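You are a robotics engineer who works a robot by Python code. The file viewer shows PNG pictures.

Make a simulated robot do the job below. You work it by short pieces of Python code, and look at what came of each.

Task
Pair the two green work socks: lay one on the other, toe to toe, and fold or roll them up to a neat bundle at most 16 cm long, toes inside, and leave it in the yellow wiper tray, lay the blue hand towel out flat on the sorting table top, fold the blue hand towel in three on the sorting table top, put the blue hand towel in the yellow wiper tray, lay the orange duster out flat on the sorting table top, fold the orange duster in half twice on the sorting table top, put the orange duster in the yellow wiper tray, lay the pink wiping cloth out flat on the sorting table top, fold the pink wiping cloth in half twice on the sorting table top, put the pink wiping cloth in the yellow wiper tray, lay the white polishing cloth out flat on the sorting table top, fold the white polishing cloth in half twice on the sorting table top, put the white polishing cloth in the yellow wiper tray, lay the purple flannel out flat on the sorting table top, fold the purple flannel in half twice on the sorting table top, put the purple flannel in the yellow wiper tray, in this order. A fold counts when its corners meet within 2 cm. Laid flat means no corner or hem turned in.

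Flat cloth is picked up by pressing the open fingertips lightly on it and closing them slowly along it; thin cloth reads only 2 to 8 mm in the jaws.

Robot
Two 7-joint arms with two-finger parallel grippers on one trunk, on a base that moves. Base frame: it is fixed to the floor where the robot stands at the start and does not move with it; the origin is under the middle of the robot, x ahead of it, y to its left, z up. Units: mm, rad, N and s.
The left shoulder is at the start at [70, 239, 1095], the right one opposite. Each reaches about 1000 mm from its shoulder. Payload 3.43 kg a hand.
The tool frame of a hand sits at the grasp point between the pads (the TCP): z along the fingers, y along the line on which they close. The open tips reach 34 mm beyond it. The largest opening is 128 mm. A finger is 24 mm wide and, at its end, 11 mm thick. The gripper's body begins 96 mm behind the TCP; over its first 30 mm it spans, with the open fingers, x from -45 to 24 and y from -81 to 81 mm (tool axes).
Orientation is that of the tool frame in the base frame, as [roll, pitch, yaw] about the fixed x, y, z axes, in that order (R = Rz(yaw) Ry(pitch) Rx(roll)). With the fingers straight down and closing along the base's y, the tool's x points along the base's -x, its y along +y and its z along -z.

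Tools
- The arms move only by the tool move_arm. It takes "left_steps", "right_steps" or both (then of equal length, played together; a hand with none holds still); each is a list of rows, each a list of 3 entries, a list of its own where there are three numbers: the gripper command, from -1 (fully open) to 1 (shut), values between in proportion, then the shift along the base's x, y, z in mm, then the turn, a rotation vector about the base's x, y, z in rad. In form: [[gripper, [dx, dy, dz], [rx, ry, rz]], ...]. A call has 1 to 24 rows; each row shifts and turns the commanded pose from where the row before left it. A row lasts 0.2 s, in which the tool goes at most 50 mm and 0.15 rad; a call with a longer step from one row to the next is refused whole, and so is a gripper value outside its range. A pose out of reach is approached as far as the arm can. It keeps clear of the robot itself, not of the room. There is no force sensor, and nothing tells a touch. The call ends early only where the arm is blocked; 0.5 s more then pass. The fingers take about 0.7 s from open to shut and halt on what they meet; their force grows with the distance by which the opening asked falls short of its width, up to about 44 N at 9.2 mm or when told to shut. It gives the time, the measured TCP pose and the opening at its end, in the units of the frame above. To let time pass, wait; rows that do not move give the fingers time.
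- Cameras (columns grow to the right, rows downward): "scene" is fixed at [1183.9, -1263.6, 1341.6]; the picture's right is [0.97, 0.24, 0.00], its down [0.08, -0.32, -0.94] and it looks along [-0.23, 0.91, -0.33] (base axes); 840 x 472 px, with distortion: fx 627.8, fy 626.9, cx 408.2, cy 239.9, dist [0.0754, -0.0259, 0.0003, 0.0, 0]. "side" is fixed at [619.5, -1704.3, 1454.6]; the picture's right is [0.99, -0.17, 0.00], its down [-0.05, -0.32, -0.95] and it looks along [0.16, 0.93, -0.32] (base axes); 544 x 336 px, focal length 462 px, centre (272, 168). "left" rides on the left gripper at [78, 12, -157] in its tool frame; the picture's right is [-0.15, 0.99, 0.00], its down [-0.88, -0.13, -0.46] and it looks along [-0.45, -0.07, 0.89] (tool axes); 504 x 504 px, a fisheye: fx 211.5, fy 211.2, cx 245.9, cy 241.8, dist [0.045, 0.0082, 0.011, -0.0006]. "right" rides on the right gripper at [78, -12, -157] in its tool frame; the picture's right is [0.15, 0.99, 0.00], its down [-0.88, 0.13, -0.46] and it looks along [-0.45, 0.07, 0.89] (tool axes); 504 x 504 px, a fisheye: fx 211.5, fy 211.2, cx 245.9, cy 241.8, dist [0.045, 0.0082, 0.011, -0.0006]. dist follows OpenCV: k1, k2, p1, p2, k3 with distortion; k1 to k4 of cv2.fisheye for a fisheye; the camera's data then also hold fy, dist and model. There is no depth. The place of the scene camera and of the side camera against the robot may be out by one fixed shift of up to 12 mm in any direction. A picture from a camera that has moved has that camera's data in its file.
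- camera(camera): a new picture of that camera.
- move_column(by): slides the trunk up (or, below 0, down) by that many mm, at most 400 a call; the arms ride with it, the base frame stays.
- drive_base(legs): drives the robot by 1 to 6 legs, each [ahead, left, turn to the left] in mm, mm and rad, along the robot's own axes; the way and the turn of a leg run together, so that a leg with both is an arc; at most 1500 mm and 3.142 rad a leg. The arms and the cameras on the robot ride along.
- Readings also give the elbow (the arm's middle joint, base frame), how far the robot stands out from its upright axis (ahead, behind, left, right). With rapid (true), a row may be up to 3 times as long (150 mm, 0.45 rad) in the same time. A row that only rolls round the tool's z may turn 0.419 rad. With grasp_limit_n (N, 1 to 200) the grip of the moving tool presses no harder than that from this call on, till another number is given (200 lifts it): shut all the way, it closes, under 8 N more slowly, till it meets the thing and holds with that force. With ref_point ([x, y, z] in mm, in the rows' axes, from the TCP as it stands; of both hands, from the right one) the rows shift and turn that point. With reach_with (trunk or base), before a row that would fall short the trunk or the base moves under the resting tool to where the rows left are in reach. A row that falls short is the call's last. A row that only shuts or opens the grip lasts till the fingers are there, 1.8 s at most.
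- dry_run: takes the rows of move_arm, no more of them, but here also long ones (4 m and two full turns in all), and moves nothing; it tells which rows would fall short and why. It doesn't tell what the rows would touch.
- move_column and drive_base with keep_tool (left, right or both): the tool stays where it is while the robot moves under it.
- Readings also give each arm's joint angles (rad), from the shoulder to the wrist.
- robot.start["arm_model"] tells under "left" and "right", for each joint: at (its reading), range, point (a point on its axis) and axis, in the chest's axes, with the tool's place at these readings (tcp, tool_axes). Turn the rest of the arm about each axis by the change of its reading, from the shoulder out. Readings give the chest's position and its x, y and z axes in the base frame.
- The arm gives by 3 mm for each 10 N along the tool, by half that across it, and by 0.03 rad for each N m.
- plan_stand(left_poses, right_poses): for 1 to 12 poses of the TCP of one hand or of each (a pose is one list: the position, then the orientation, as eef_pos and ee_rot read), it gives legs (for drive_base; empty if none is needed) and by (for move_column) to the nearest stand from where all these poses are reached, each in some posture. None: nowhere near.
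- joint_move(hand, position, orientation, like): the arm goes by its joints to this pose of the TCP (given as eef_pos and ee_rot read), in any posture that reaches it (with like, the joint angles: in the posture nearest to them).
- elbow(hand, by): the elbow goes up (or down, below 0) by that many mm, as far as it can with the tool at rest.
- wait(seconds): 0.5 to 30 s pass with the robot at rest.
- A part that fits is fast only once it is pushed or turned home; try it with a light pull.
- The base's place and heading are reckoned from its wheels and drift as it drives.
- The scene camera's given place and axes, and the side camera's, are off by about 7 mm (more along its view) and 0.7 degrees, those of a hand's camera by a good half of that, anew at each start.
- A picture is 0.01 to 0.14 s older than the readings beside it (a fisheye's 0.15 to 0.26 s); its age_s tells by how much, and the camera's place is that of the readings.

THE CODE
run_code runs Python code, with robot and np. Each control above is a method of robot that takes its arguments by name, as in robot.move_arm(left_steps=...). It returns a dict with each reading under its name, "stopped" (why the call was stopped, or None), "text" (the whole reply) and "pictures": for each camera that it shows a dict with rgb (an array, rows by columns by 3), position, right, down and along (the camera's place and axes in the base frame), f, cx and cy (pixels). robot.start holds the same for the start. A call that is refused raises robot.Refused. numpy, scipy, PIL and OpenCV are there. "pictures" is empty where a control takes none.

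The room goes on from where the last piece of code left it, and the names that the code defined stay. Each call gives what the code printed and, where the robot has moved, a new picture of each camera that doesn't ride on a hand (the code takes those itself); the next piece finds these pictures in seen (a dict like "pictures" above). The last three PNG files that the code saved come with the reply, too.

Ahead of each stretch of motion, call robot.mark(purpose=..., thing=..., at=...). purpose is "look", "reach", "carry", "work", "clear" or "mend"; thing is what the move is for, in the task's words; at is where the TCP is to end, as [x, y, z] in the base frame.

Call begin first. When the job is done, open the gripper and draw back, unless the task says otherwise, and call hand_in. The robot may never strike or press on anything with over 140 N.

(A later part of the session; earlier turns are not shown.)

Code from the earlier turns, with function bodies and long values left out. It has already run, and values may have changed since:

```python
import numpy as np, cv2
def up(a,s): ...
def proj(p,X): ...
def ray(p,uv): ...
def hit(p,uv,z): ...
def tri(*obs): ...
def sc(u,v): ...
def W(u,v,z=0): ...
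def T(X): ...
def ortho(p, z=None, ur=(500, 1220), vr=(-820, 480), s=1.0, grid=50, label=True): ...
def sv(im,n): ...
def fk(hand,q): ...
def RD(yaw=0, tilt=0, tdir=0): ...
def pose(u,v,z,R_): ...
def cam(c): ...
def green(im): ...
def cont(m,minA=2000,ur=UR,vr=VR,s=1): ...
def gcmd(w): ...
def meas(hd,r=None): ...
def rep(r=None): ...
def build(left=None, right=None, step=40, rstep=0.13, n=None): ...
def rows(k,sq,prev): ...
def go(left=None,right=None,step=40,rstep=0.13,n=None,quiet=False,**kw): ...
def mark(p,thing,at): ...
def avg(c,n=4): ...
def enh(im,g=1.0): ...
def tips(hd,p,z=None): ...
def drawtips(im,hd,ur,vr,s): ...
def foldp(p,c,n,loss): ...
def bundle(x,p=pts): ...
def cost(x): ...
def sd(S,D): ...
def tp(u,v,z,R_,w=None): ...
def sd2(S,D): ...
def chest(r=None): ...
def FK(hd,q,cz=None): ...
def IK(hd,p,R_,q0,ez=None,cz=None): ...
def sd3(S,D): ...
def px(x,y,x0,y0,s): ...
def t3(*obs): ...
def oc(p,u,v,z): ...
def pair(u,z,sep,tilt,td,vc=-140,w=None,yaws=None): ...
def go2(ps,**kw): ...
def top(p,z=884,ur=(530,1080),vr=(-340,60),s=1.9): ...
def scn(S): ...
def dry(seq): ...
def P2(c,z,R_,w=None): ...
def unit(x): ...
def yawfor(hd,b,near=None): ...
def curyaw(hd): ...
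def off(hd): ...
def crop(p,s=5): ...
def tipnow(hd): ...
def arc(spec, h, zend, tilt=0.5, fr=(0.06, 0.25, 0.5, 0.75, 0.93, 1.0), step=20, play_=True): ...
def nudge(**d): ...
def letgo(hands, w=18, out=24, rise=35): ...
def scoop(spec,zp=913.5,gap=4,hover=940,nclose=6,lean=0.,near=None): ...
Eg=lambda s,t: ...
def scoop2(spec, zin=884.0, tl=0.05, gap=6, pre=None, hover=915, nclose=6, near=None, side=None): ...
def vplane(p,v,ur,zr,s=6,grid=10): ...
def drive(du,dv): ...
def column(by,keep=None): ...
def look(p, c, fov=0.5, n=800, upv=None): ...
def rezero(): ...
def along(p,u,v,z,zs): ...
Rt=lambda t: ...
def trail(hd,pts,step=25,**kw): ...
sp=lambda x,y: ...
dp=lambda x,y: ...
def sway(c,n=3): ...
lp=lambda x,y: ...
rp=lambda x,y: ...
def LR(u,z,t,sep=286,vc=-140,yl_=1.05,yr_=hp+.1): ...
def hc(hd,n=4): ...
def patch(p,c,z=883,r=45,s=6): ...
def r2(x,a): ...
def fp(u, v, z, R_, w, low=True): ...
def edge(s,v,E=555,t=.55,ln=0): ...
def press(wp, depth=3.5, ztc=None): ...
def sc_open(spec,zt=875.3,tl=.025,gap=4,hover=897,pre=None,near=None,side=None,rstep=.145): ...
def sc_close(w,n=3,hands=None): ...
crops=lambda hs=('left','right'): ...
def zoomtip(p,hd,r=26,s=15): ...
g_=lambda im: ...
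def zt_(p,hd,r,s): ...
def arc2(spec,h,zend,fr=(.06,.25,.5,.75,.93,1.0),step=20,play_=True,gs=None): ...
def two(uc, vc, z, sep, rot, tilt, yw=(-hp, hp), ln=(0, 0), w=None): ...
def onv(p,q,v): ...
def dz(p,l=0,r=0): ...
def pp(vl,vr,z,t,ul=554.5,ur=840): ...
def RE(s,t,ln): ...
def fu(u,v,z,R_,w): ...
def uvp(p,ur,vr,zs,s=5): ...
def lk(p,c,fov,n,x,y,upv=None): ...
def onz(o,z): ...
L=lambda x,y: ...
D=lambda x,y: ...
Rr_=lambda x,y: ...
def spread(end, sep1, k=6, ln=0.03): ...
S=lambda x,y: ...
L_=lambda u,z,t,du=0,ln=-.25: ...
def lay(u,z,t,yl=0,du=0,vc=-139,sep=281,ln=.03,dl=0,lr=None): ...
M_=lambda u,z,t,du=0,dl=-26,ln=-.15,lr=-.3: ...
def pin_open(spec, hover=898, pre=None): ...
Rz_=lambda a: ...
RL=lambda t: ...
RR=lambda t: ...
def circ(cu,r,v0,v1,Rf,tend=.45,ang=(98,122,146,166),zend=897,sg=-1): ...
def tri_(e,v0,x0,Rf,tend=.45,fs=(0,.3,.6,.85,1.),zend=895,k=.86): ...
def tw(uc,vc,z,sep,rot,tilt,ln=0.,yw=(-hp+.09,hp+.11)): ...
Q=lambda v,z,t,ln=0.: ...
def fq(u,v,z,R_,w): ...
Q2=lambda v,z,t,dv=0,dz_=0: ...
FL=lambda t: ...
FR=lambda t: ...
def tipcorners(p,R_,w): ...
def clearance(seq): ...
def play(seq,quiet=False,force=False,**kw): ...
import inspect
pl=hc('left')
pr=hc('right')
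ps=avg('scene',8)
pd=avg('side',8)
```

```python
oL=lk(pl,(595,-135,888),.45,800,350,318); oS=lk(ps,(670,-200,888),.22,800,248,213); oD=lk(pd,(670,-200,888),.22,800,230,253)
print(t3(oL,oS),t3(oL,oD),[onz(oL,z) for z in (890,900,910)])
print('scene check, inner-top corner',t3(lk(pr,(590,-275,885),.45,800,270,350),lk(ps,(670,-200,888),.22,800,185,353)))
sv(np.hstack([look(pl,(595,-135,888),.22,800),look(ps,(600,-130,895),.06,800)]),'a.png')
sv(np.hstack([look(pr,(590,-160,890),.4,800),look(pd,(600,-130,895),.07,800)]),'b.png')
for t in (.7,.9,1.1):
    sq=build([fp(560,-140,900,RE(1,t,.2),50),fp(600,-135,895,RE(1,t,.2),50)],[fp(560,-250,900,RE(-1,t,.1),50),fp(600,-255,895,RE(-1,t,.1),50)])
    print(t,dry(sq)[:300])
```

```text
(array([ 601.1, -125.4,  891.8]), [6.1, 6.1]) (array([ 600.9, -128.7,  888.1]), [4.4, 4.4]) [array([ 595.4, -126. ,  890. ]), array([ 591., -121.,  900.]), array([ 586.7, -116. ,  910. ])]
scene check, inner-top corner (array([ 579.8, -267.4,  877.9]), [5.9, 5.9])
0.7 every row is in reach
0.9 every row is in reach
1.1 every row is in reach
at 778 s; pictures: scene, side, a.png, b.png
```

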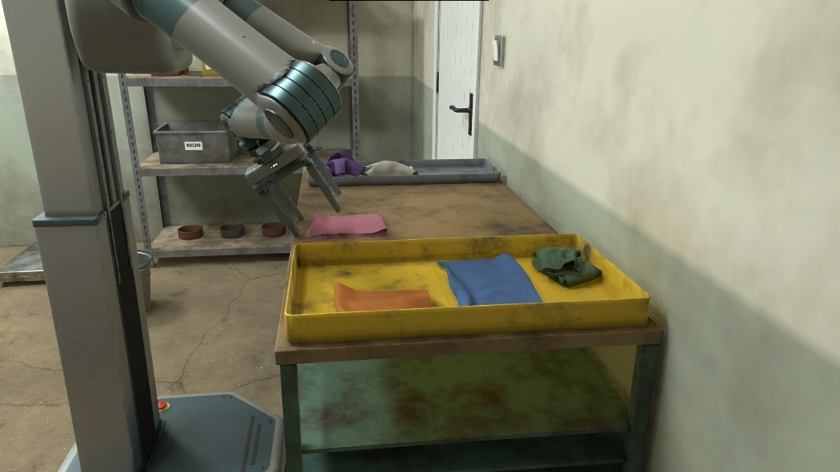

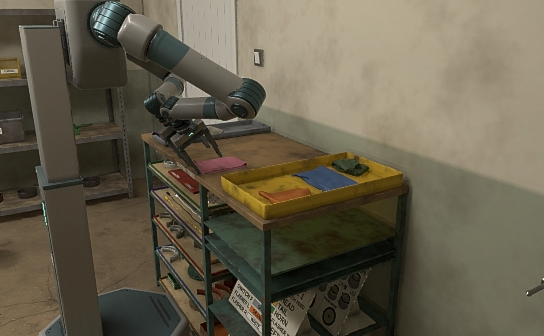

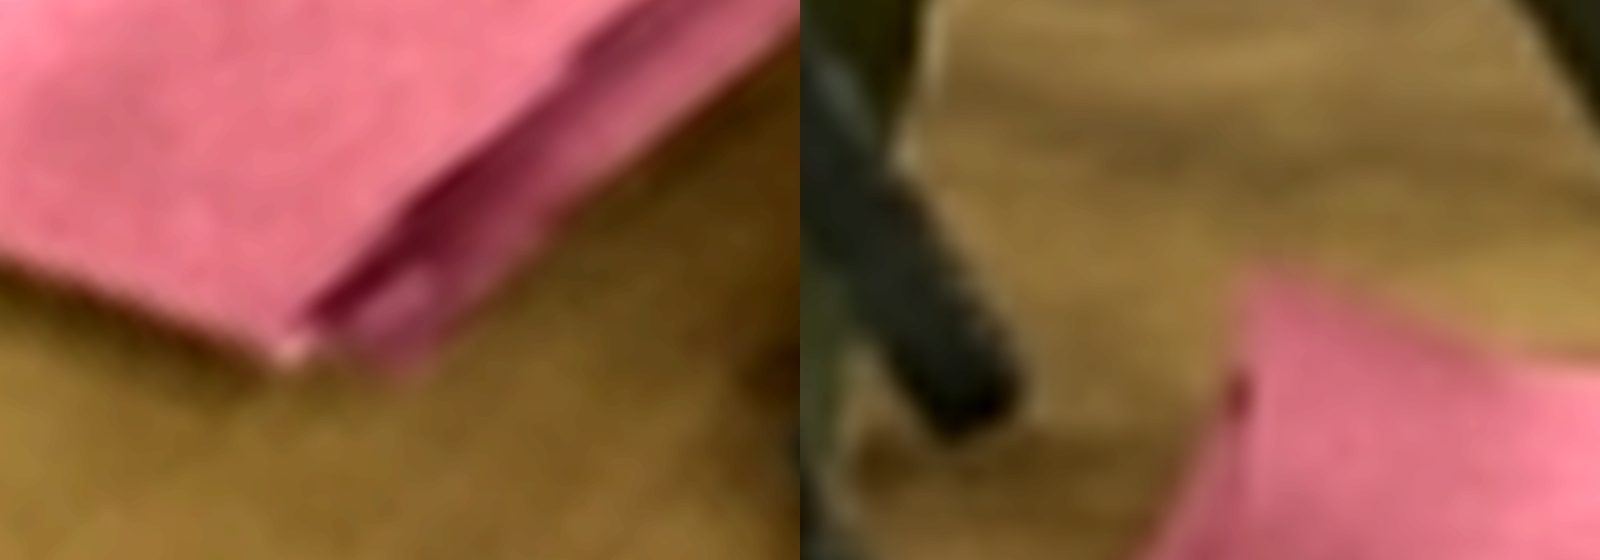

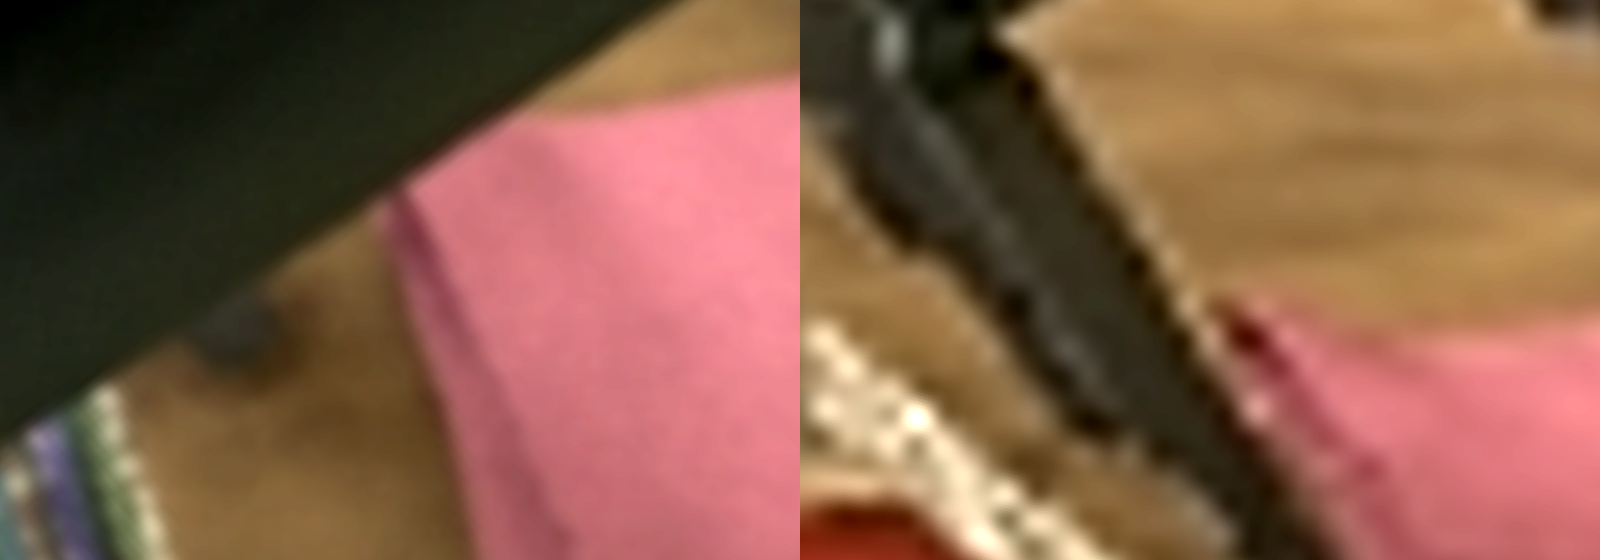

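```python
Rl=RE(1,.5,.2); Rr=RE(-1,.5,.1)
mark('mend','pink wiping cloth',(580,-200,900))
L=[fp(556,-143,893,Rl,95),fp(536,-146,890,Rl,95),fu(625,-150,899,Rl,98)]
R=[fp(552,-268,893,Rr,95),fp(536,-262,890,Rr,95),fu(625,-257,899,Rr,98)]
go(L,R,step=15)
pl=hc('left'); pr=hc('right')
sv(np.hstack([top(pl,886,(500,700),(-320,-90),3.3),top(pr,886,(500,700),(-320,-90),3.3)]),'a.png')
sv(np.hstack([look(pl,(595,-135,888),.5,800),look(pr,(590,-265,885),.5,800)]),'b.png')
```

```text
left [ 563.8 -149.7  902.6] err [-1.9 -0.9 -2.6] rot 0.033 w 98.2 q [0.99, 0.24, -2.12, 2.18, 0.21, -1.56, 0.7]
right [ 564.  -258.8  904.1] err [-1.7 -1.1 -1.2] rot 0.021 w 98.1 q [0.95, 0.56, -2.12, 2.33, 0.09, -1.55, 0.52]
t 780.9 stopped None chest z 1429.5
at 781 s; pictures: scene, side, a.png, b.png
```

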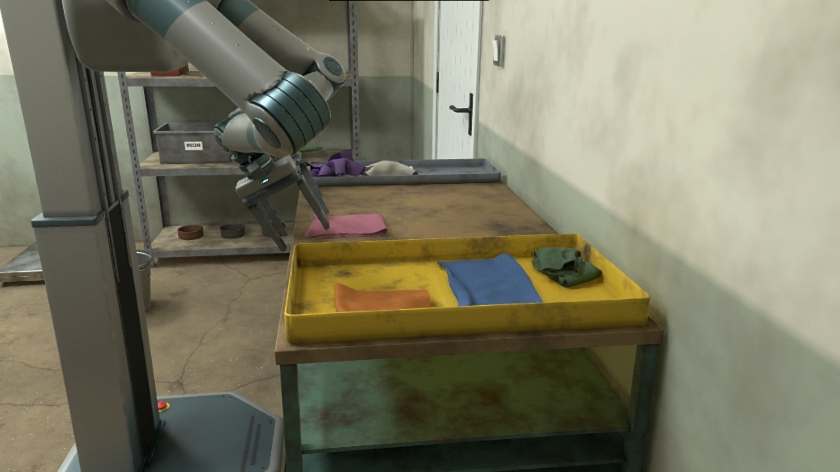

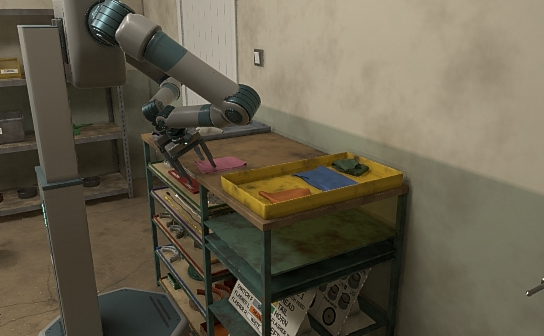

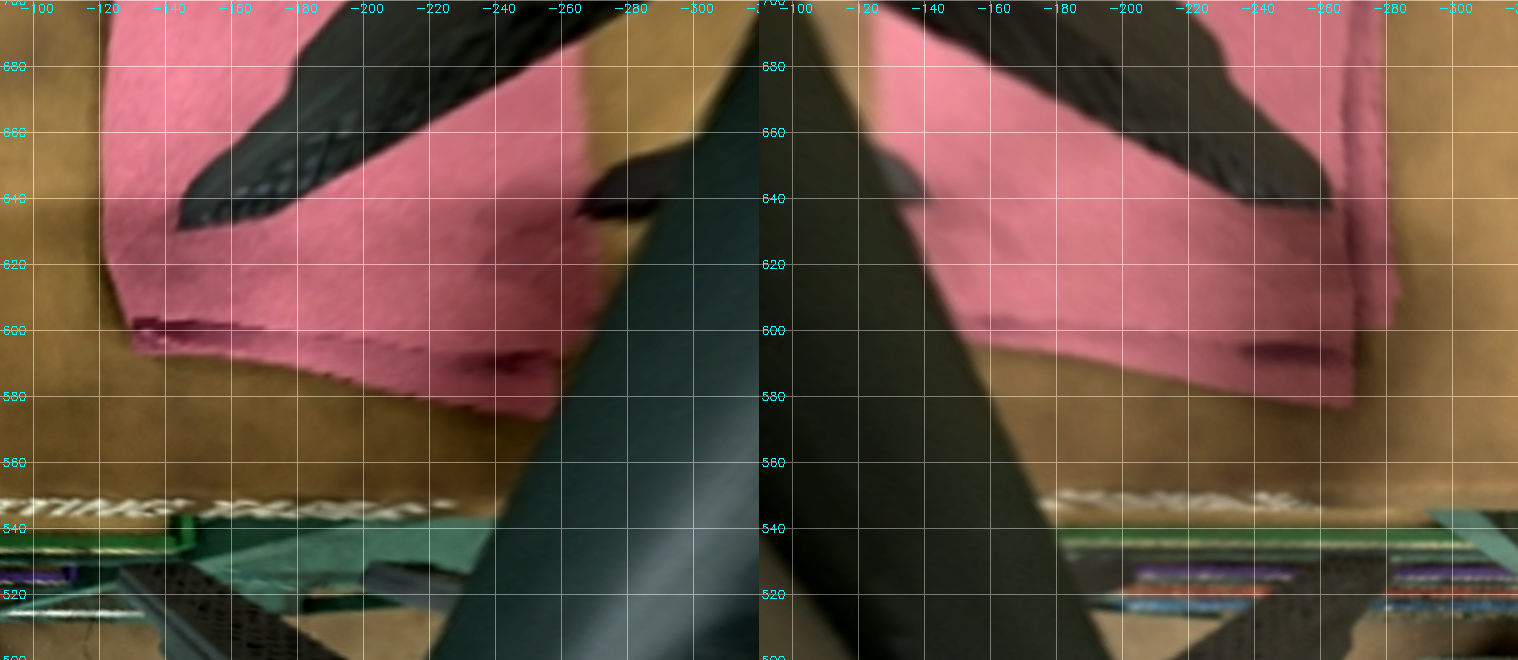

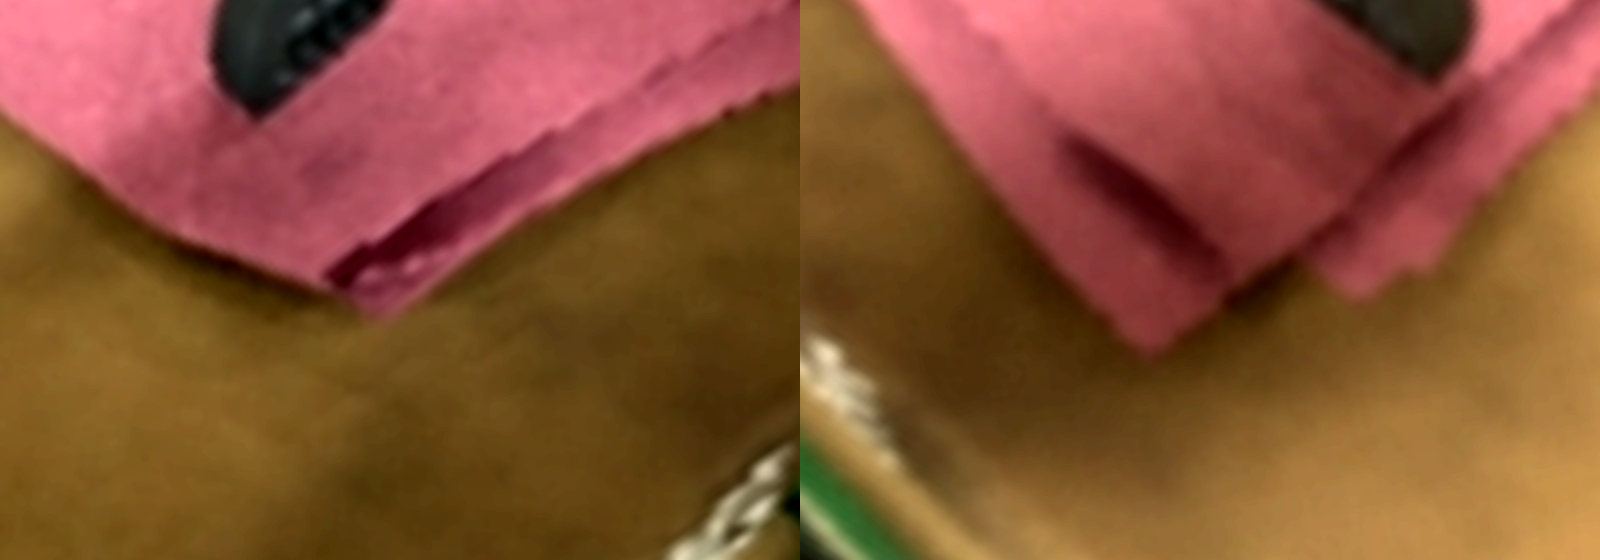

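```python
rezero()
mark('mend','pink wiping cloth',(520,-200,895))
go([fu(623,-153,888,Rl,98),fu(579,-153,888,Rl,98)],[fu(623,-252,887.5,Rr,98),fu(574,-252,887.5,Rr,98)],step=[6,10])
pl=hc('left'); pr=hc('right')
sv(np.hstack([top(pl,884,(500,700),(-320,-90),3.3),top(pr,884,(500,700),(-320,-90),3.3)]),'a.png')
sv(np.hstack([look(pl,(552,-140,885),.5,800),look(pr,(548,-260,882),.5,800)]),'b.png')
```

```text
left [ 520.2 -150.3  894.1] err [ 0.5  1.4 -0.1] rot 0.002 w 98.2 q [0.9, 0.2, -2.18, 2.21, 0.1, -1.68, 0.74]
right [ 516.3 -254.   892.5] err [ 1.7 -1.3 -1.3] rot 0.008 w 98.1 q [0.84, 0.52, -2.18, 2.35, -0.04, -1.66, 0.56]
t 783.6 stopped None chest z 1429.3
at 784 s; pictures: scene, side, a.png, b.png
```

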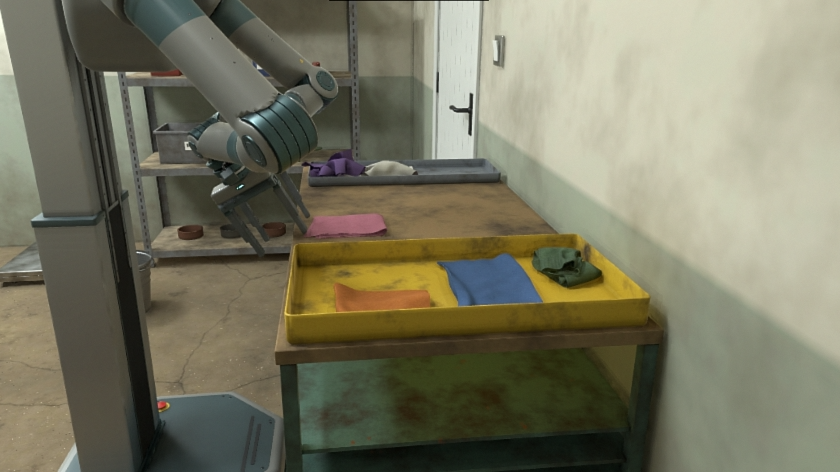

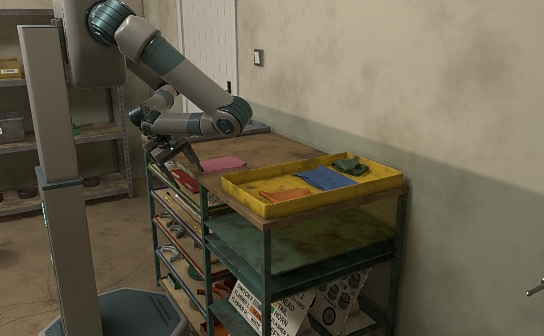

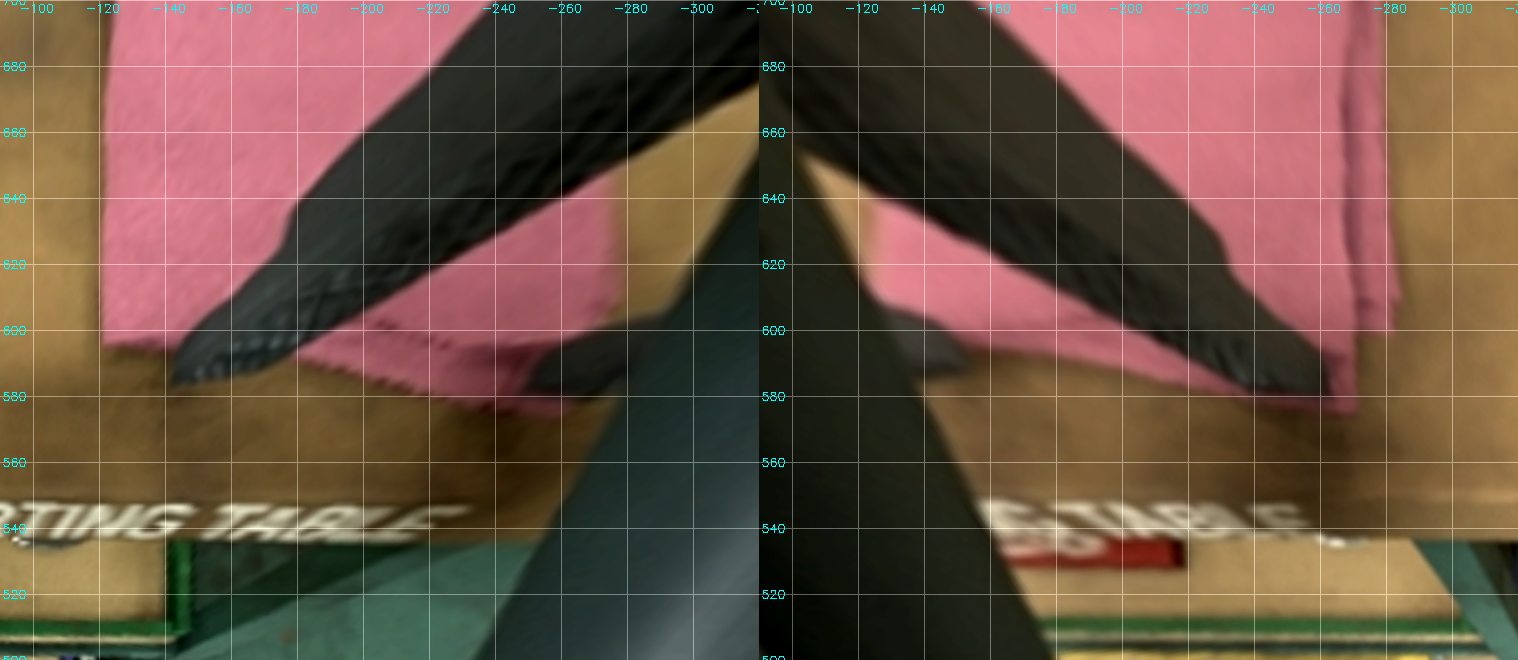

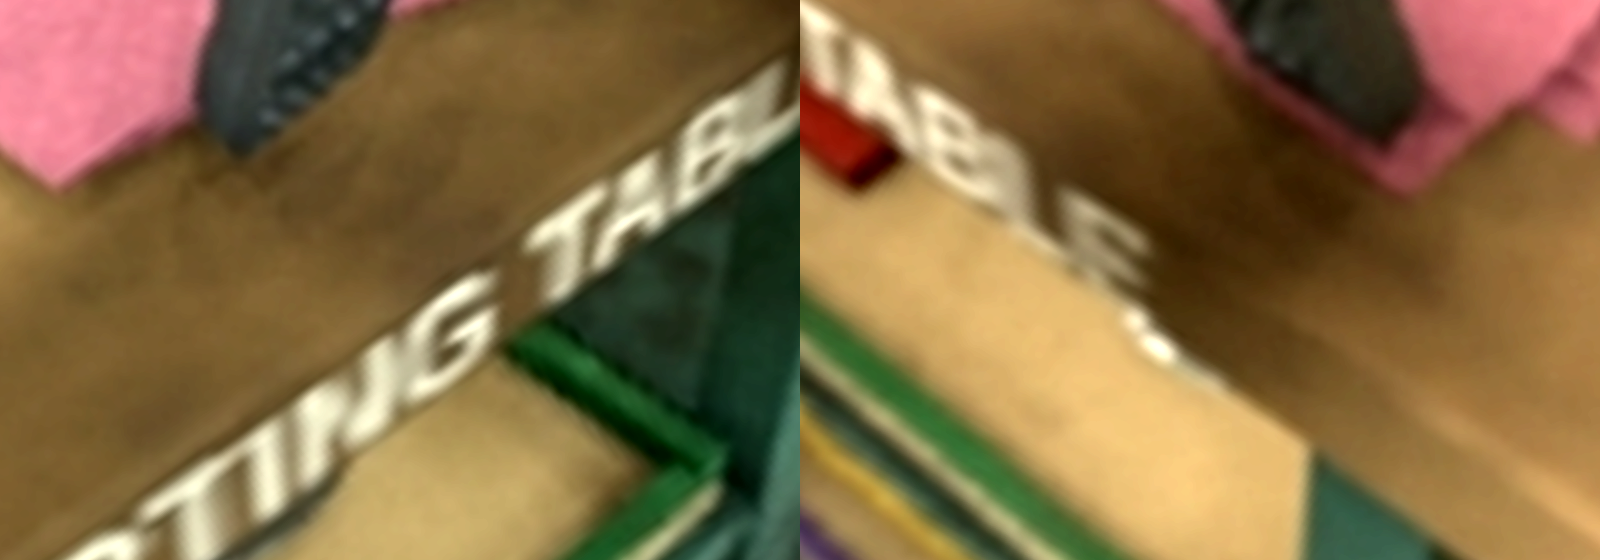

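```python
mark('mend','pink wiping cloth',(515,-200,890))
go([fu(590,-153,898,Rl,98),fu(620,-153,897,Rl,98),fu(620,-153,883.5,Rl,98),fu(600,-153,883.5,Rl,98)],[fu(586,-252,898,Rr,98),fu(620,-252,897,Rr,98),fu(620,-252,884,Rr,98),fu(598,-252,884,Rr,98)],step=[15,30,8,10])
pl=hc('left'); pr=hc('right')
sv(np.hstack([top(pl,884,(500,700),(-320,-90),3.3),top(pr,884,(500,700),(-320,-90),3.3)]),'a.png')
```

```text
left [ 542.6 -152.6  890.7] err [ 1.9 -0.9  1. ] rot 0.012 w 98.5 q [0.92, 0.21, -2.17, 2.17, 0.12, -1.62, 0.73]
right [ 538.5 -253.4  889.6] err [-0.2 -0.7 -0.7] rot 0.007 w 98.5 q [0.87, 0.54, -2.15, 2.32, -0.0, -1.6, 0.53]
t 785.8 stopped None chest z 1430.2
at 786 s; pictures: scene, side, a.png
```

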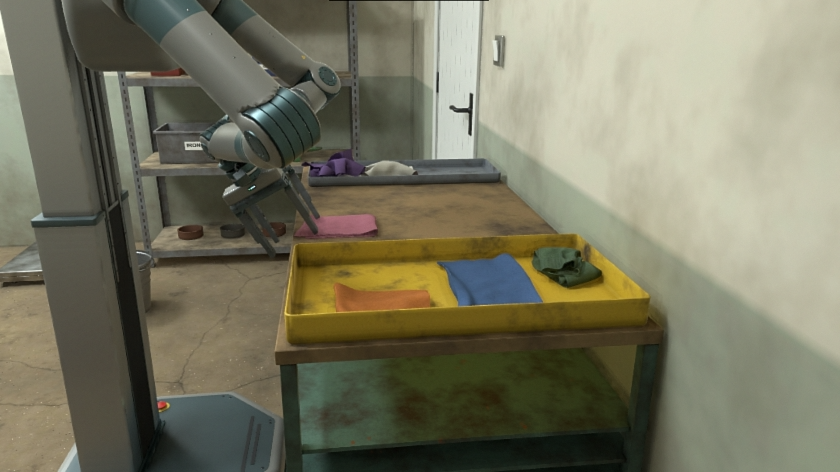

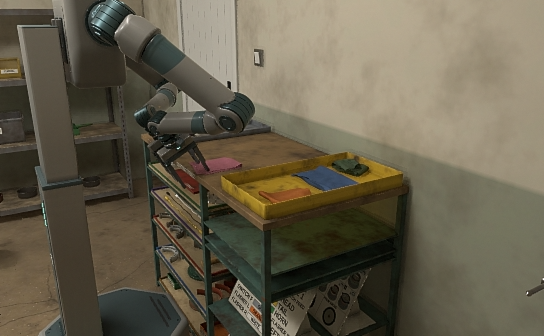

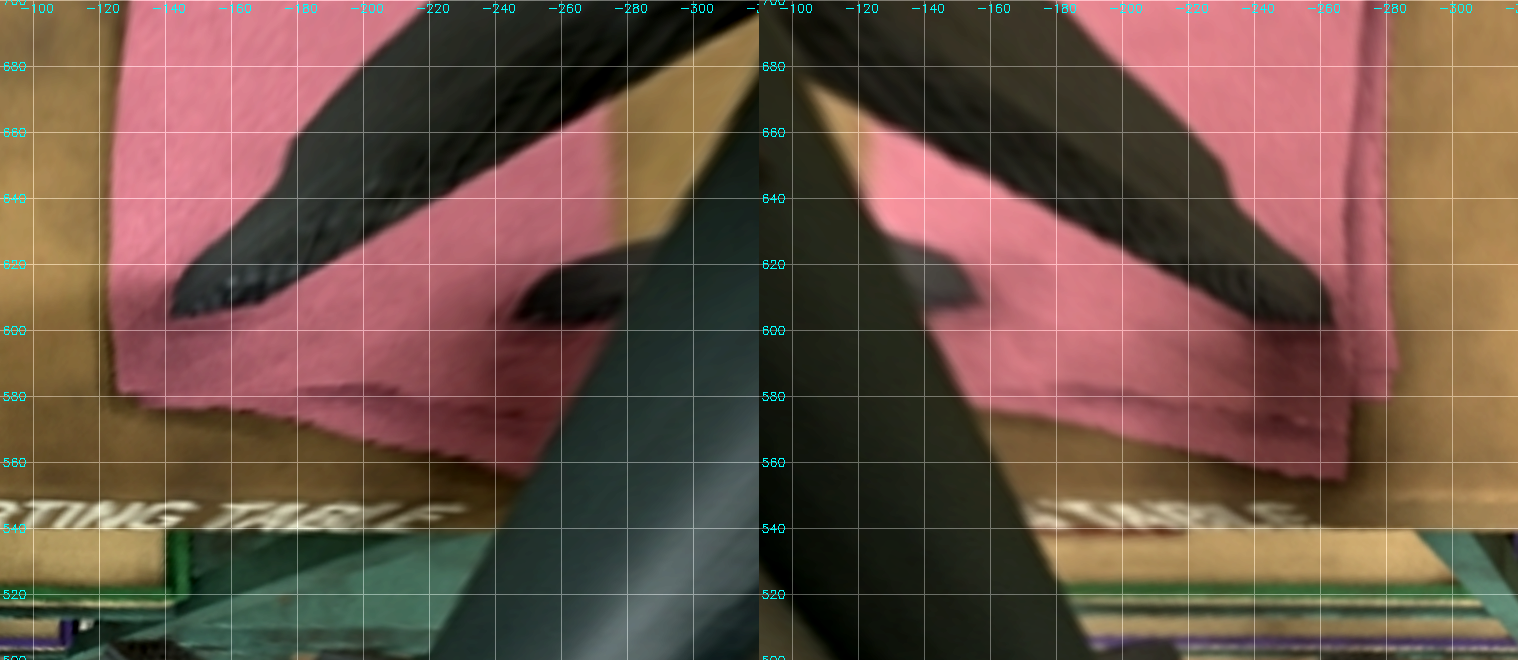

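```python
pr=hc('right',8); ps=avg('scene',8)
sv(np.vstack([np.hstack([look(pr,(715,-278,888),.35,800),look(ps,(700,-280,888),.09,800)]),np.hstack([look(pr,(585,-268,885),.3,800),look(pl,(582,-140,885),.3,800)])]),'a.png')
```

```text
at 786 s; pictures: a.png
```

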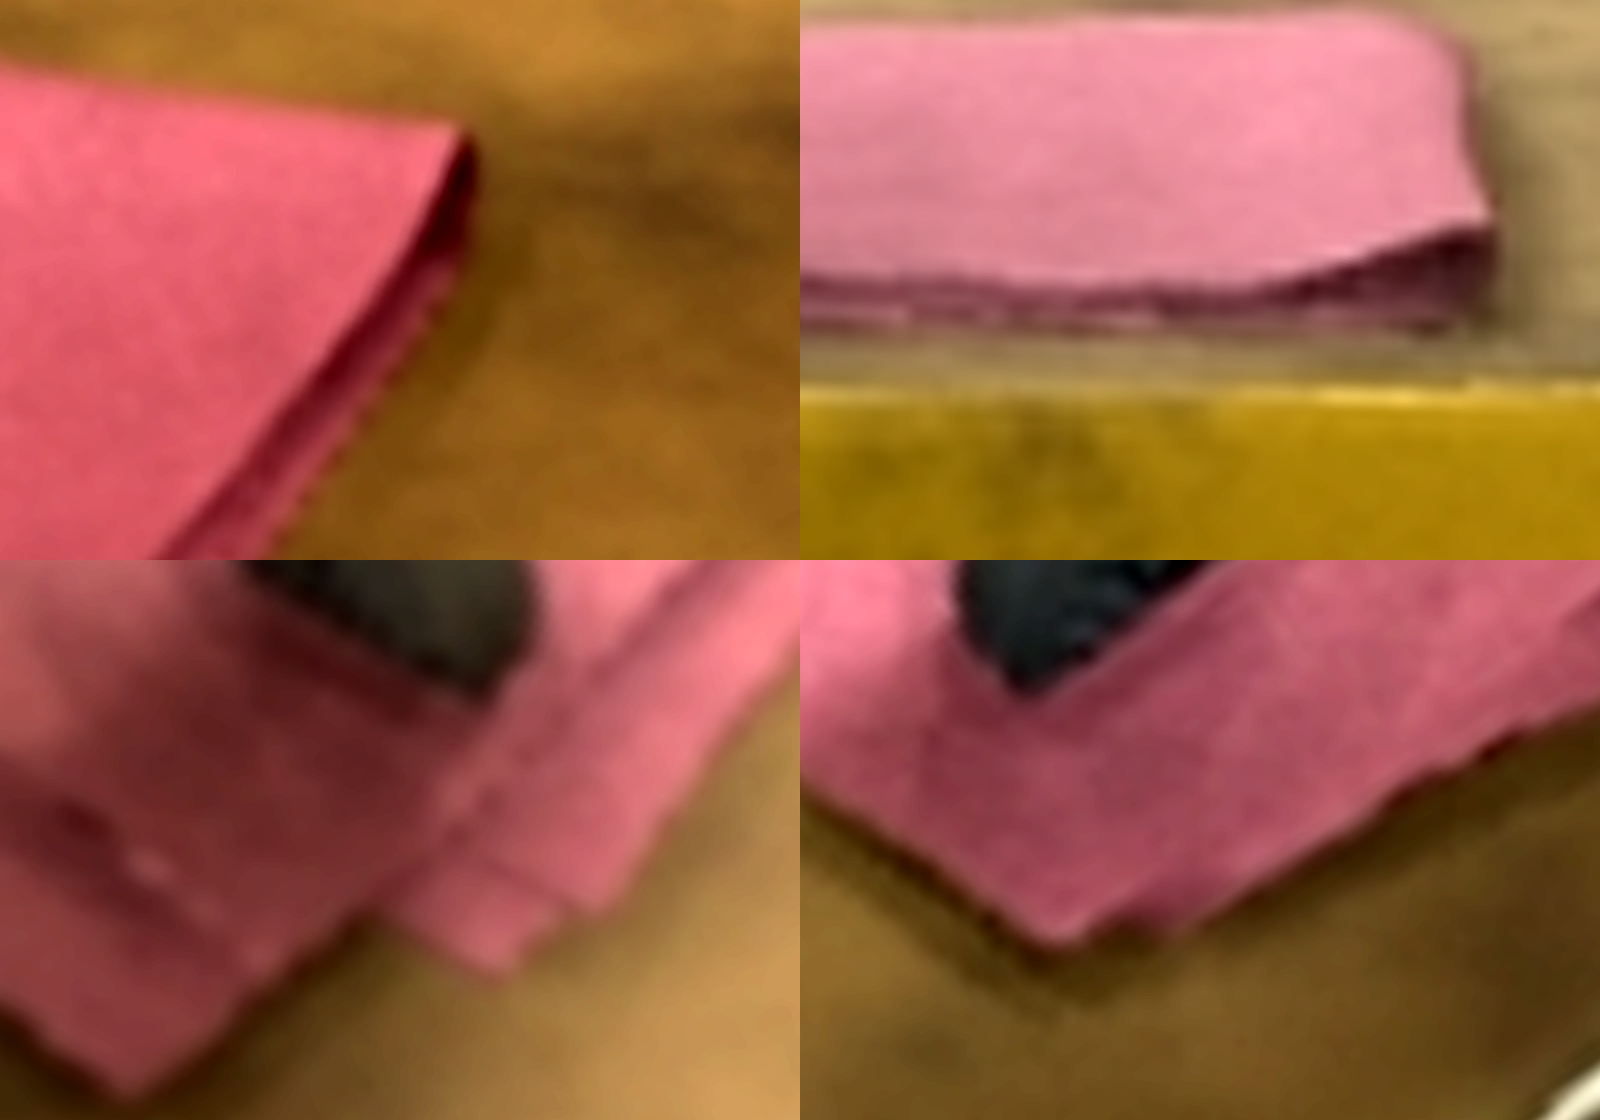

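```python
mark('mend','pink wiping cloth',(560,-255,915))
go([fu(578,-153,883.5,Rl,98),fu(582,-153,897,Rl,98),fp(536,-150,850,Rl,98),fp(536,-148,893,Rl,50)],
   [fu(572,-252,884,Rr,98),fu(576,-253,897,Rr,98),fp(545,-255,848,Rr,98),fp(547,-255,884,Rr,50)],step=[10,14,25,12])
pl=hc('left'); pr=hc('right')
sv(np.hstack([top(pl,884,(500,700),(-320,-90),3.3),top(pr,884,(500,700),(-320,-90),3.3)]),'a.png')
sv(np.hstack([look(pl,(552,-170,885),.7,800),look(pr,(548,-260,885),.4,800)]),'b.png')
```

```text
left [ 542.4 -137.8  933.2] err [ 0.8  1.9 -0.8] rot 0.002 w 50.0 q [0.97, 0.24, -2.13, 2.3, 0.18, -1.7, 0.72]
right [ 553.3 -259.1  925.9] err [0.7 0.  0.3] rot 0.006 w 49.5 q [0.94, 0.56, -2.13, 2.4, 0.06, -1.62, 0.52]
t 788.7 stopped None chest z 1430.6
at 789 s; pictures: scene, side, a.png, b.png
```

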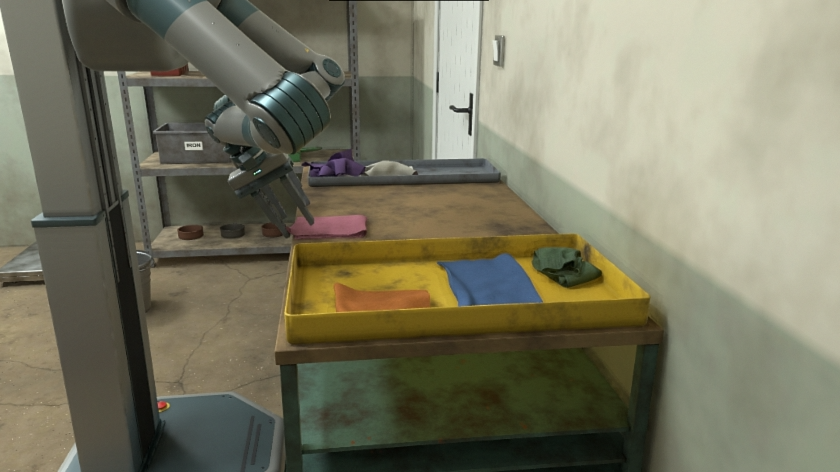

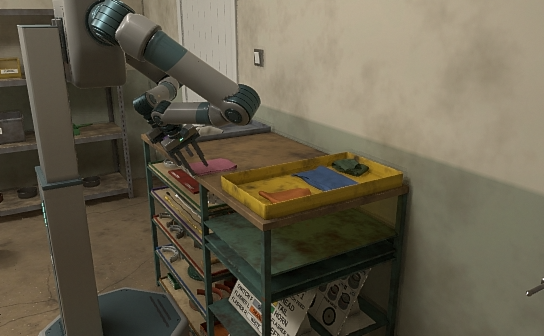

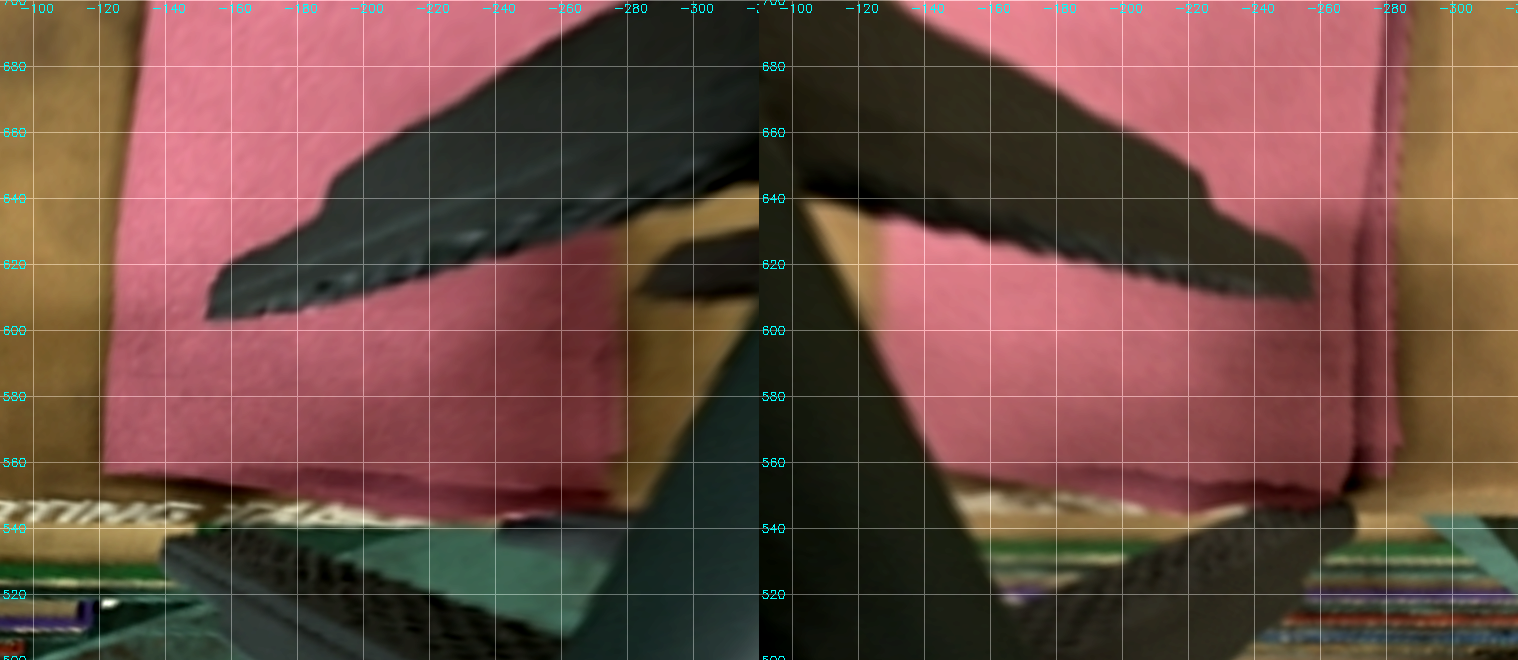

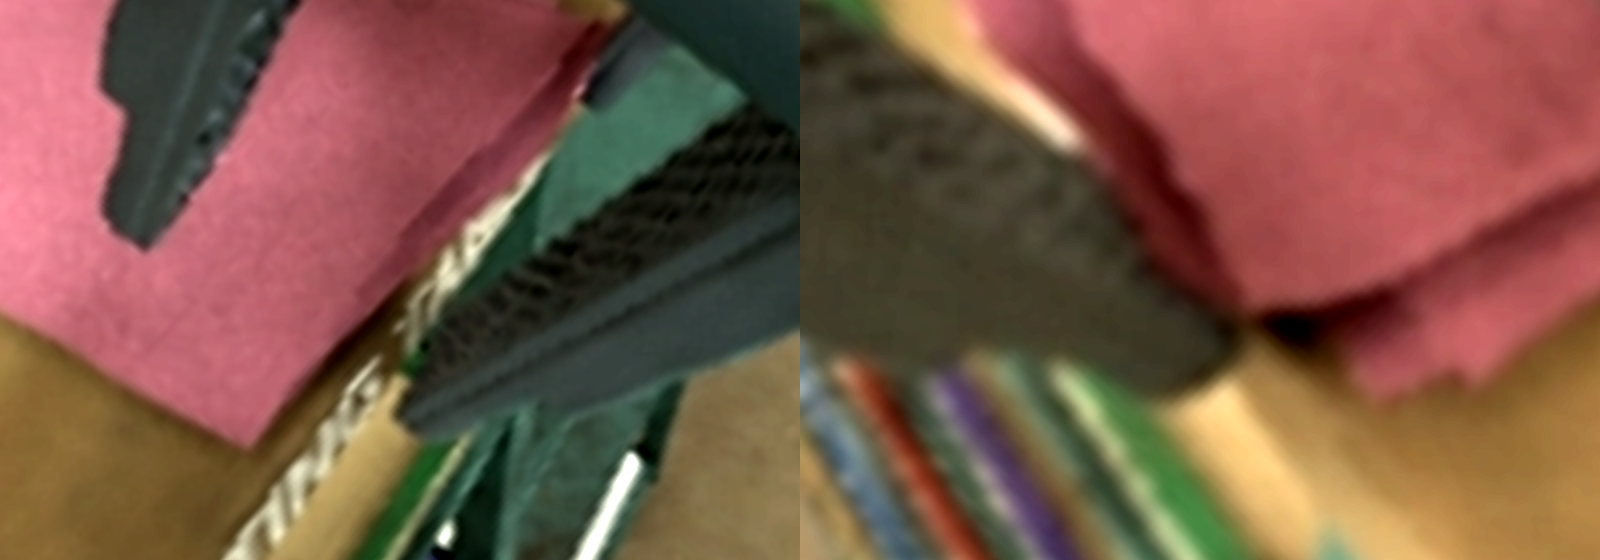

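```python
mark('mend','pink wiping cloth',(556,-257,920))
go(None,[fp(550,-256,890,Rr,44),fp(563,-256,891,Rr,36)],step=[4,5])
pl=hc('left'); pr=hc('right')
sv(np.vstack([np.hstack([look(pl,(560,-200,888),.7,800),look(pr,(562,-260,890),.4,800)]),np.hstack([look(pl,(562,-260,890),.25,800),look(avg('scene',6),(575,-260,890),.07,800)])]),'b.png')
```

```text
left [ 542.6 -137.9  933. ] err [ 1.   1.8 -1. ] rot 0.002 w 50.0 q [0.97, 0.24, -2.13, 2.3, 0.18, -1.7, 0.72]
right [ 563.2 -260.3  928.2] err [ 0.7 -0.5 -1.1] rot 0.006 w 35.9 q [0.96, 0.57, -2.11, 2.39, 0.09, -1.6, 0.51]
t 789.8 stopped None chest z 1431.5
at 790 s; pictures: scene, side, b.png
```

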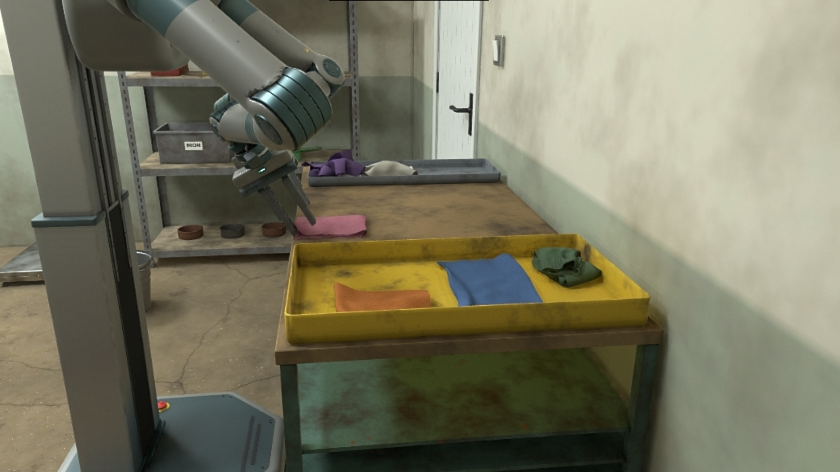

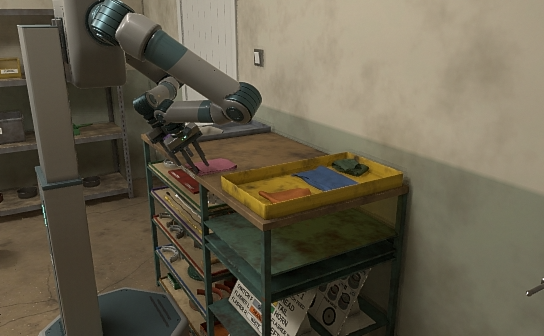

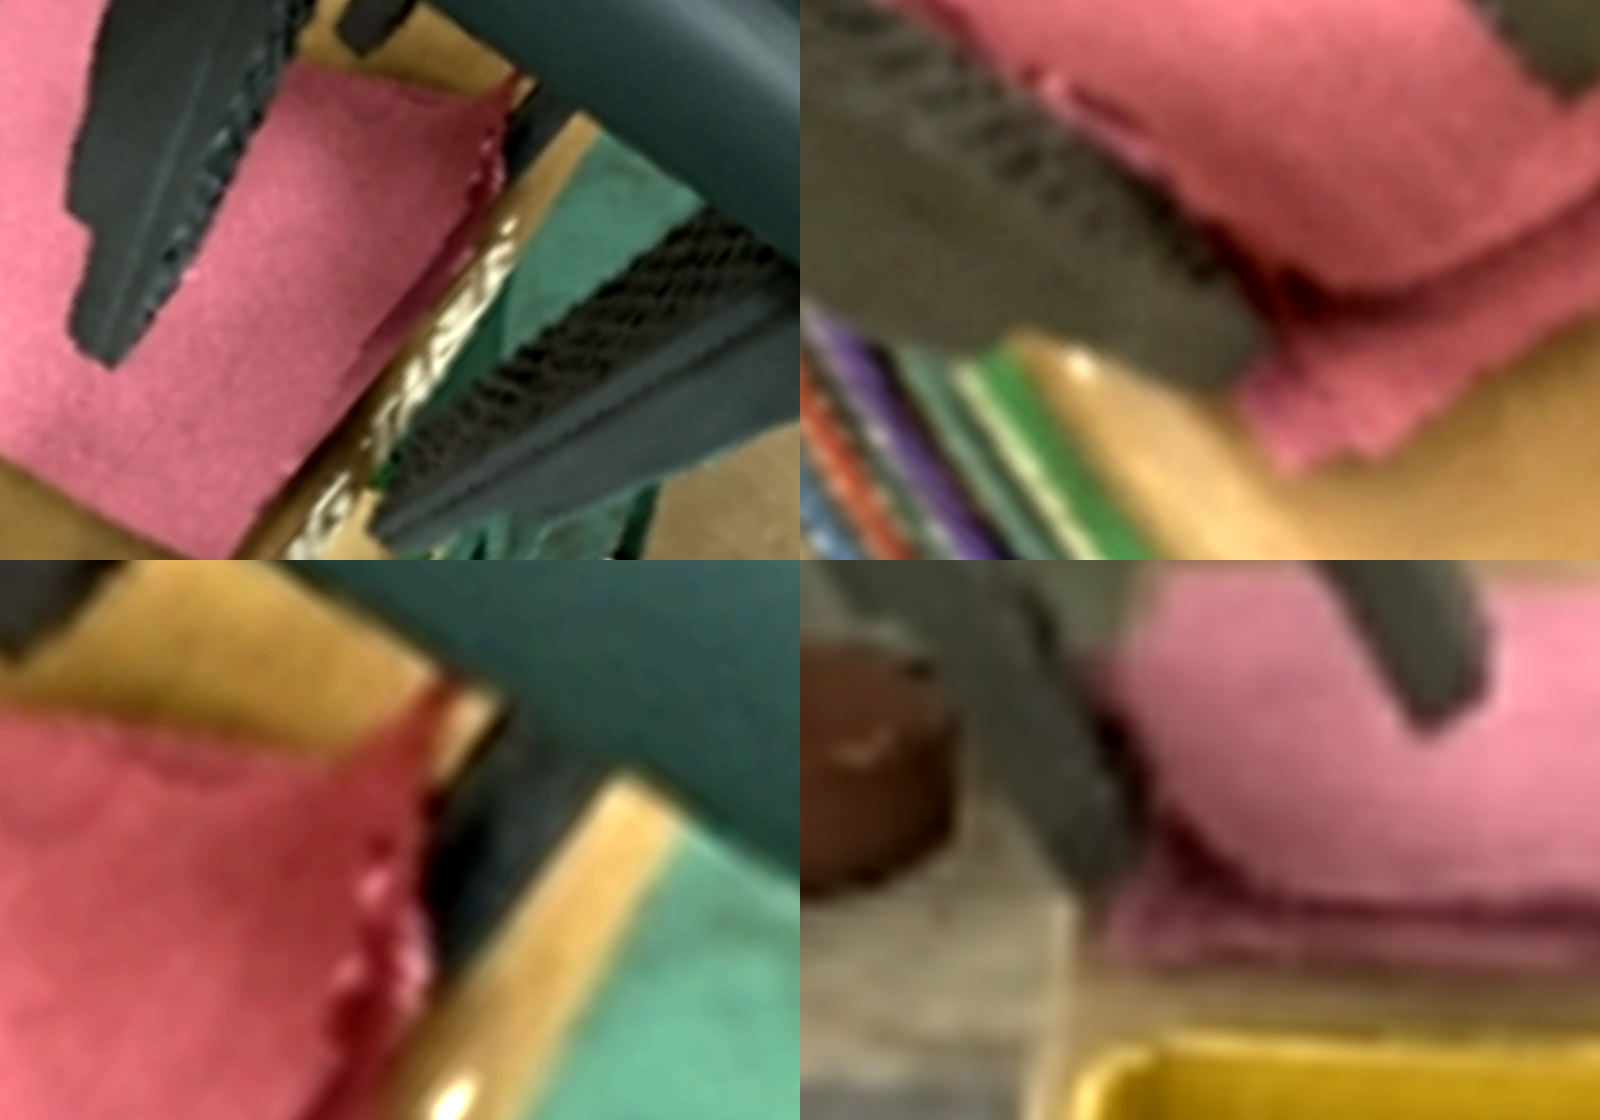

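```python
mark('mend','pink wiping cloth',(565,-265,985))
go(None,[fp(566,-256,890.5,Rr,0)],n=[5],quiet=True); print('w',meas('right')[2])
go(None,[tp(572,-260,915,Rr),tp(585,-262,950,Rr)],step=12)
pl=hc('left'); pr=hc('right')
sv(np.vstack([np.hstack([look(pl,(570,-180,900),.9,800),look(pr,(590,-240,915),.9,800)]),np.hstack([look(avg('side',6),(620,-220,900),.15,800),look(avg('scene',6),(620,-240,900),.18,800)])]),'b.png')
```

```text
w 2.9
left [ 542.6 -137.9  933. ] err [ 1.   1.8 -1. ] rot 0.002 w 50.0 q [0.97, 0.24, -2.13, 2.3, 0.18, -1.7, 0.72]
right [ 570.5 -264.4  979.8] err [1.8 0.5 0.1] rot 0.009 w 2.2 q [1.03, 0.58, -2.06, 2.51, 0.2, -1.68, 0.49]
t 793.2 stopped None chest z 1431.4
at 793 s; pictures: scene, side, b.png
```

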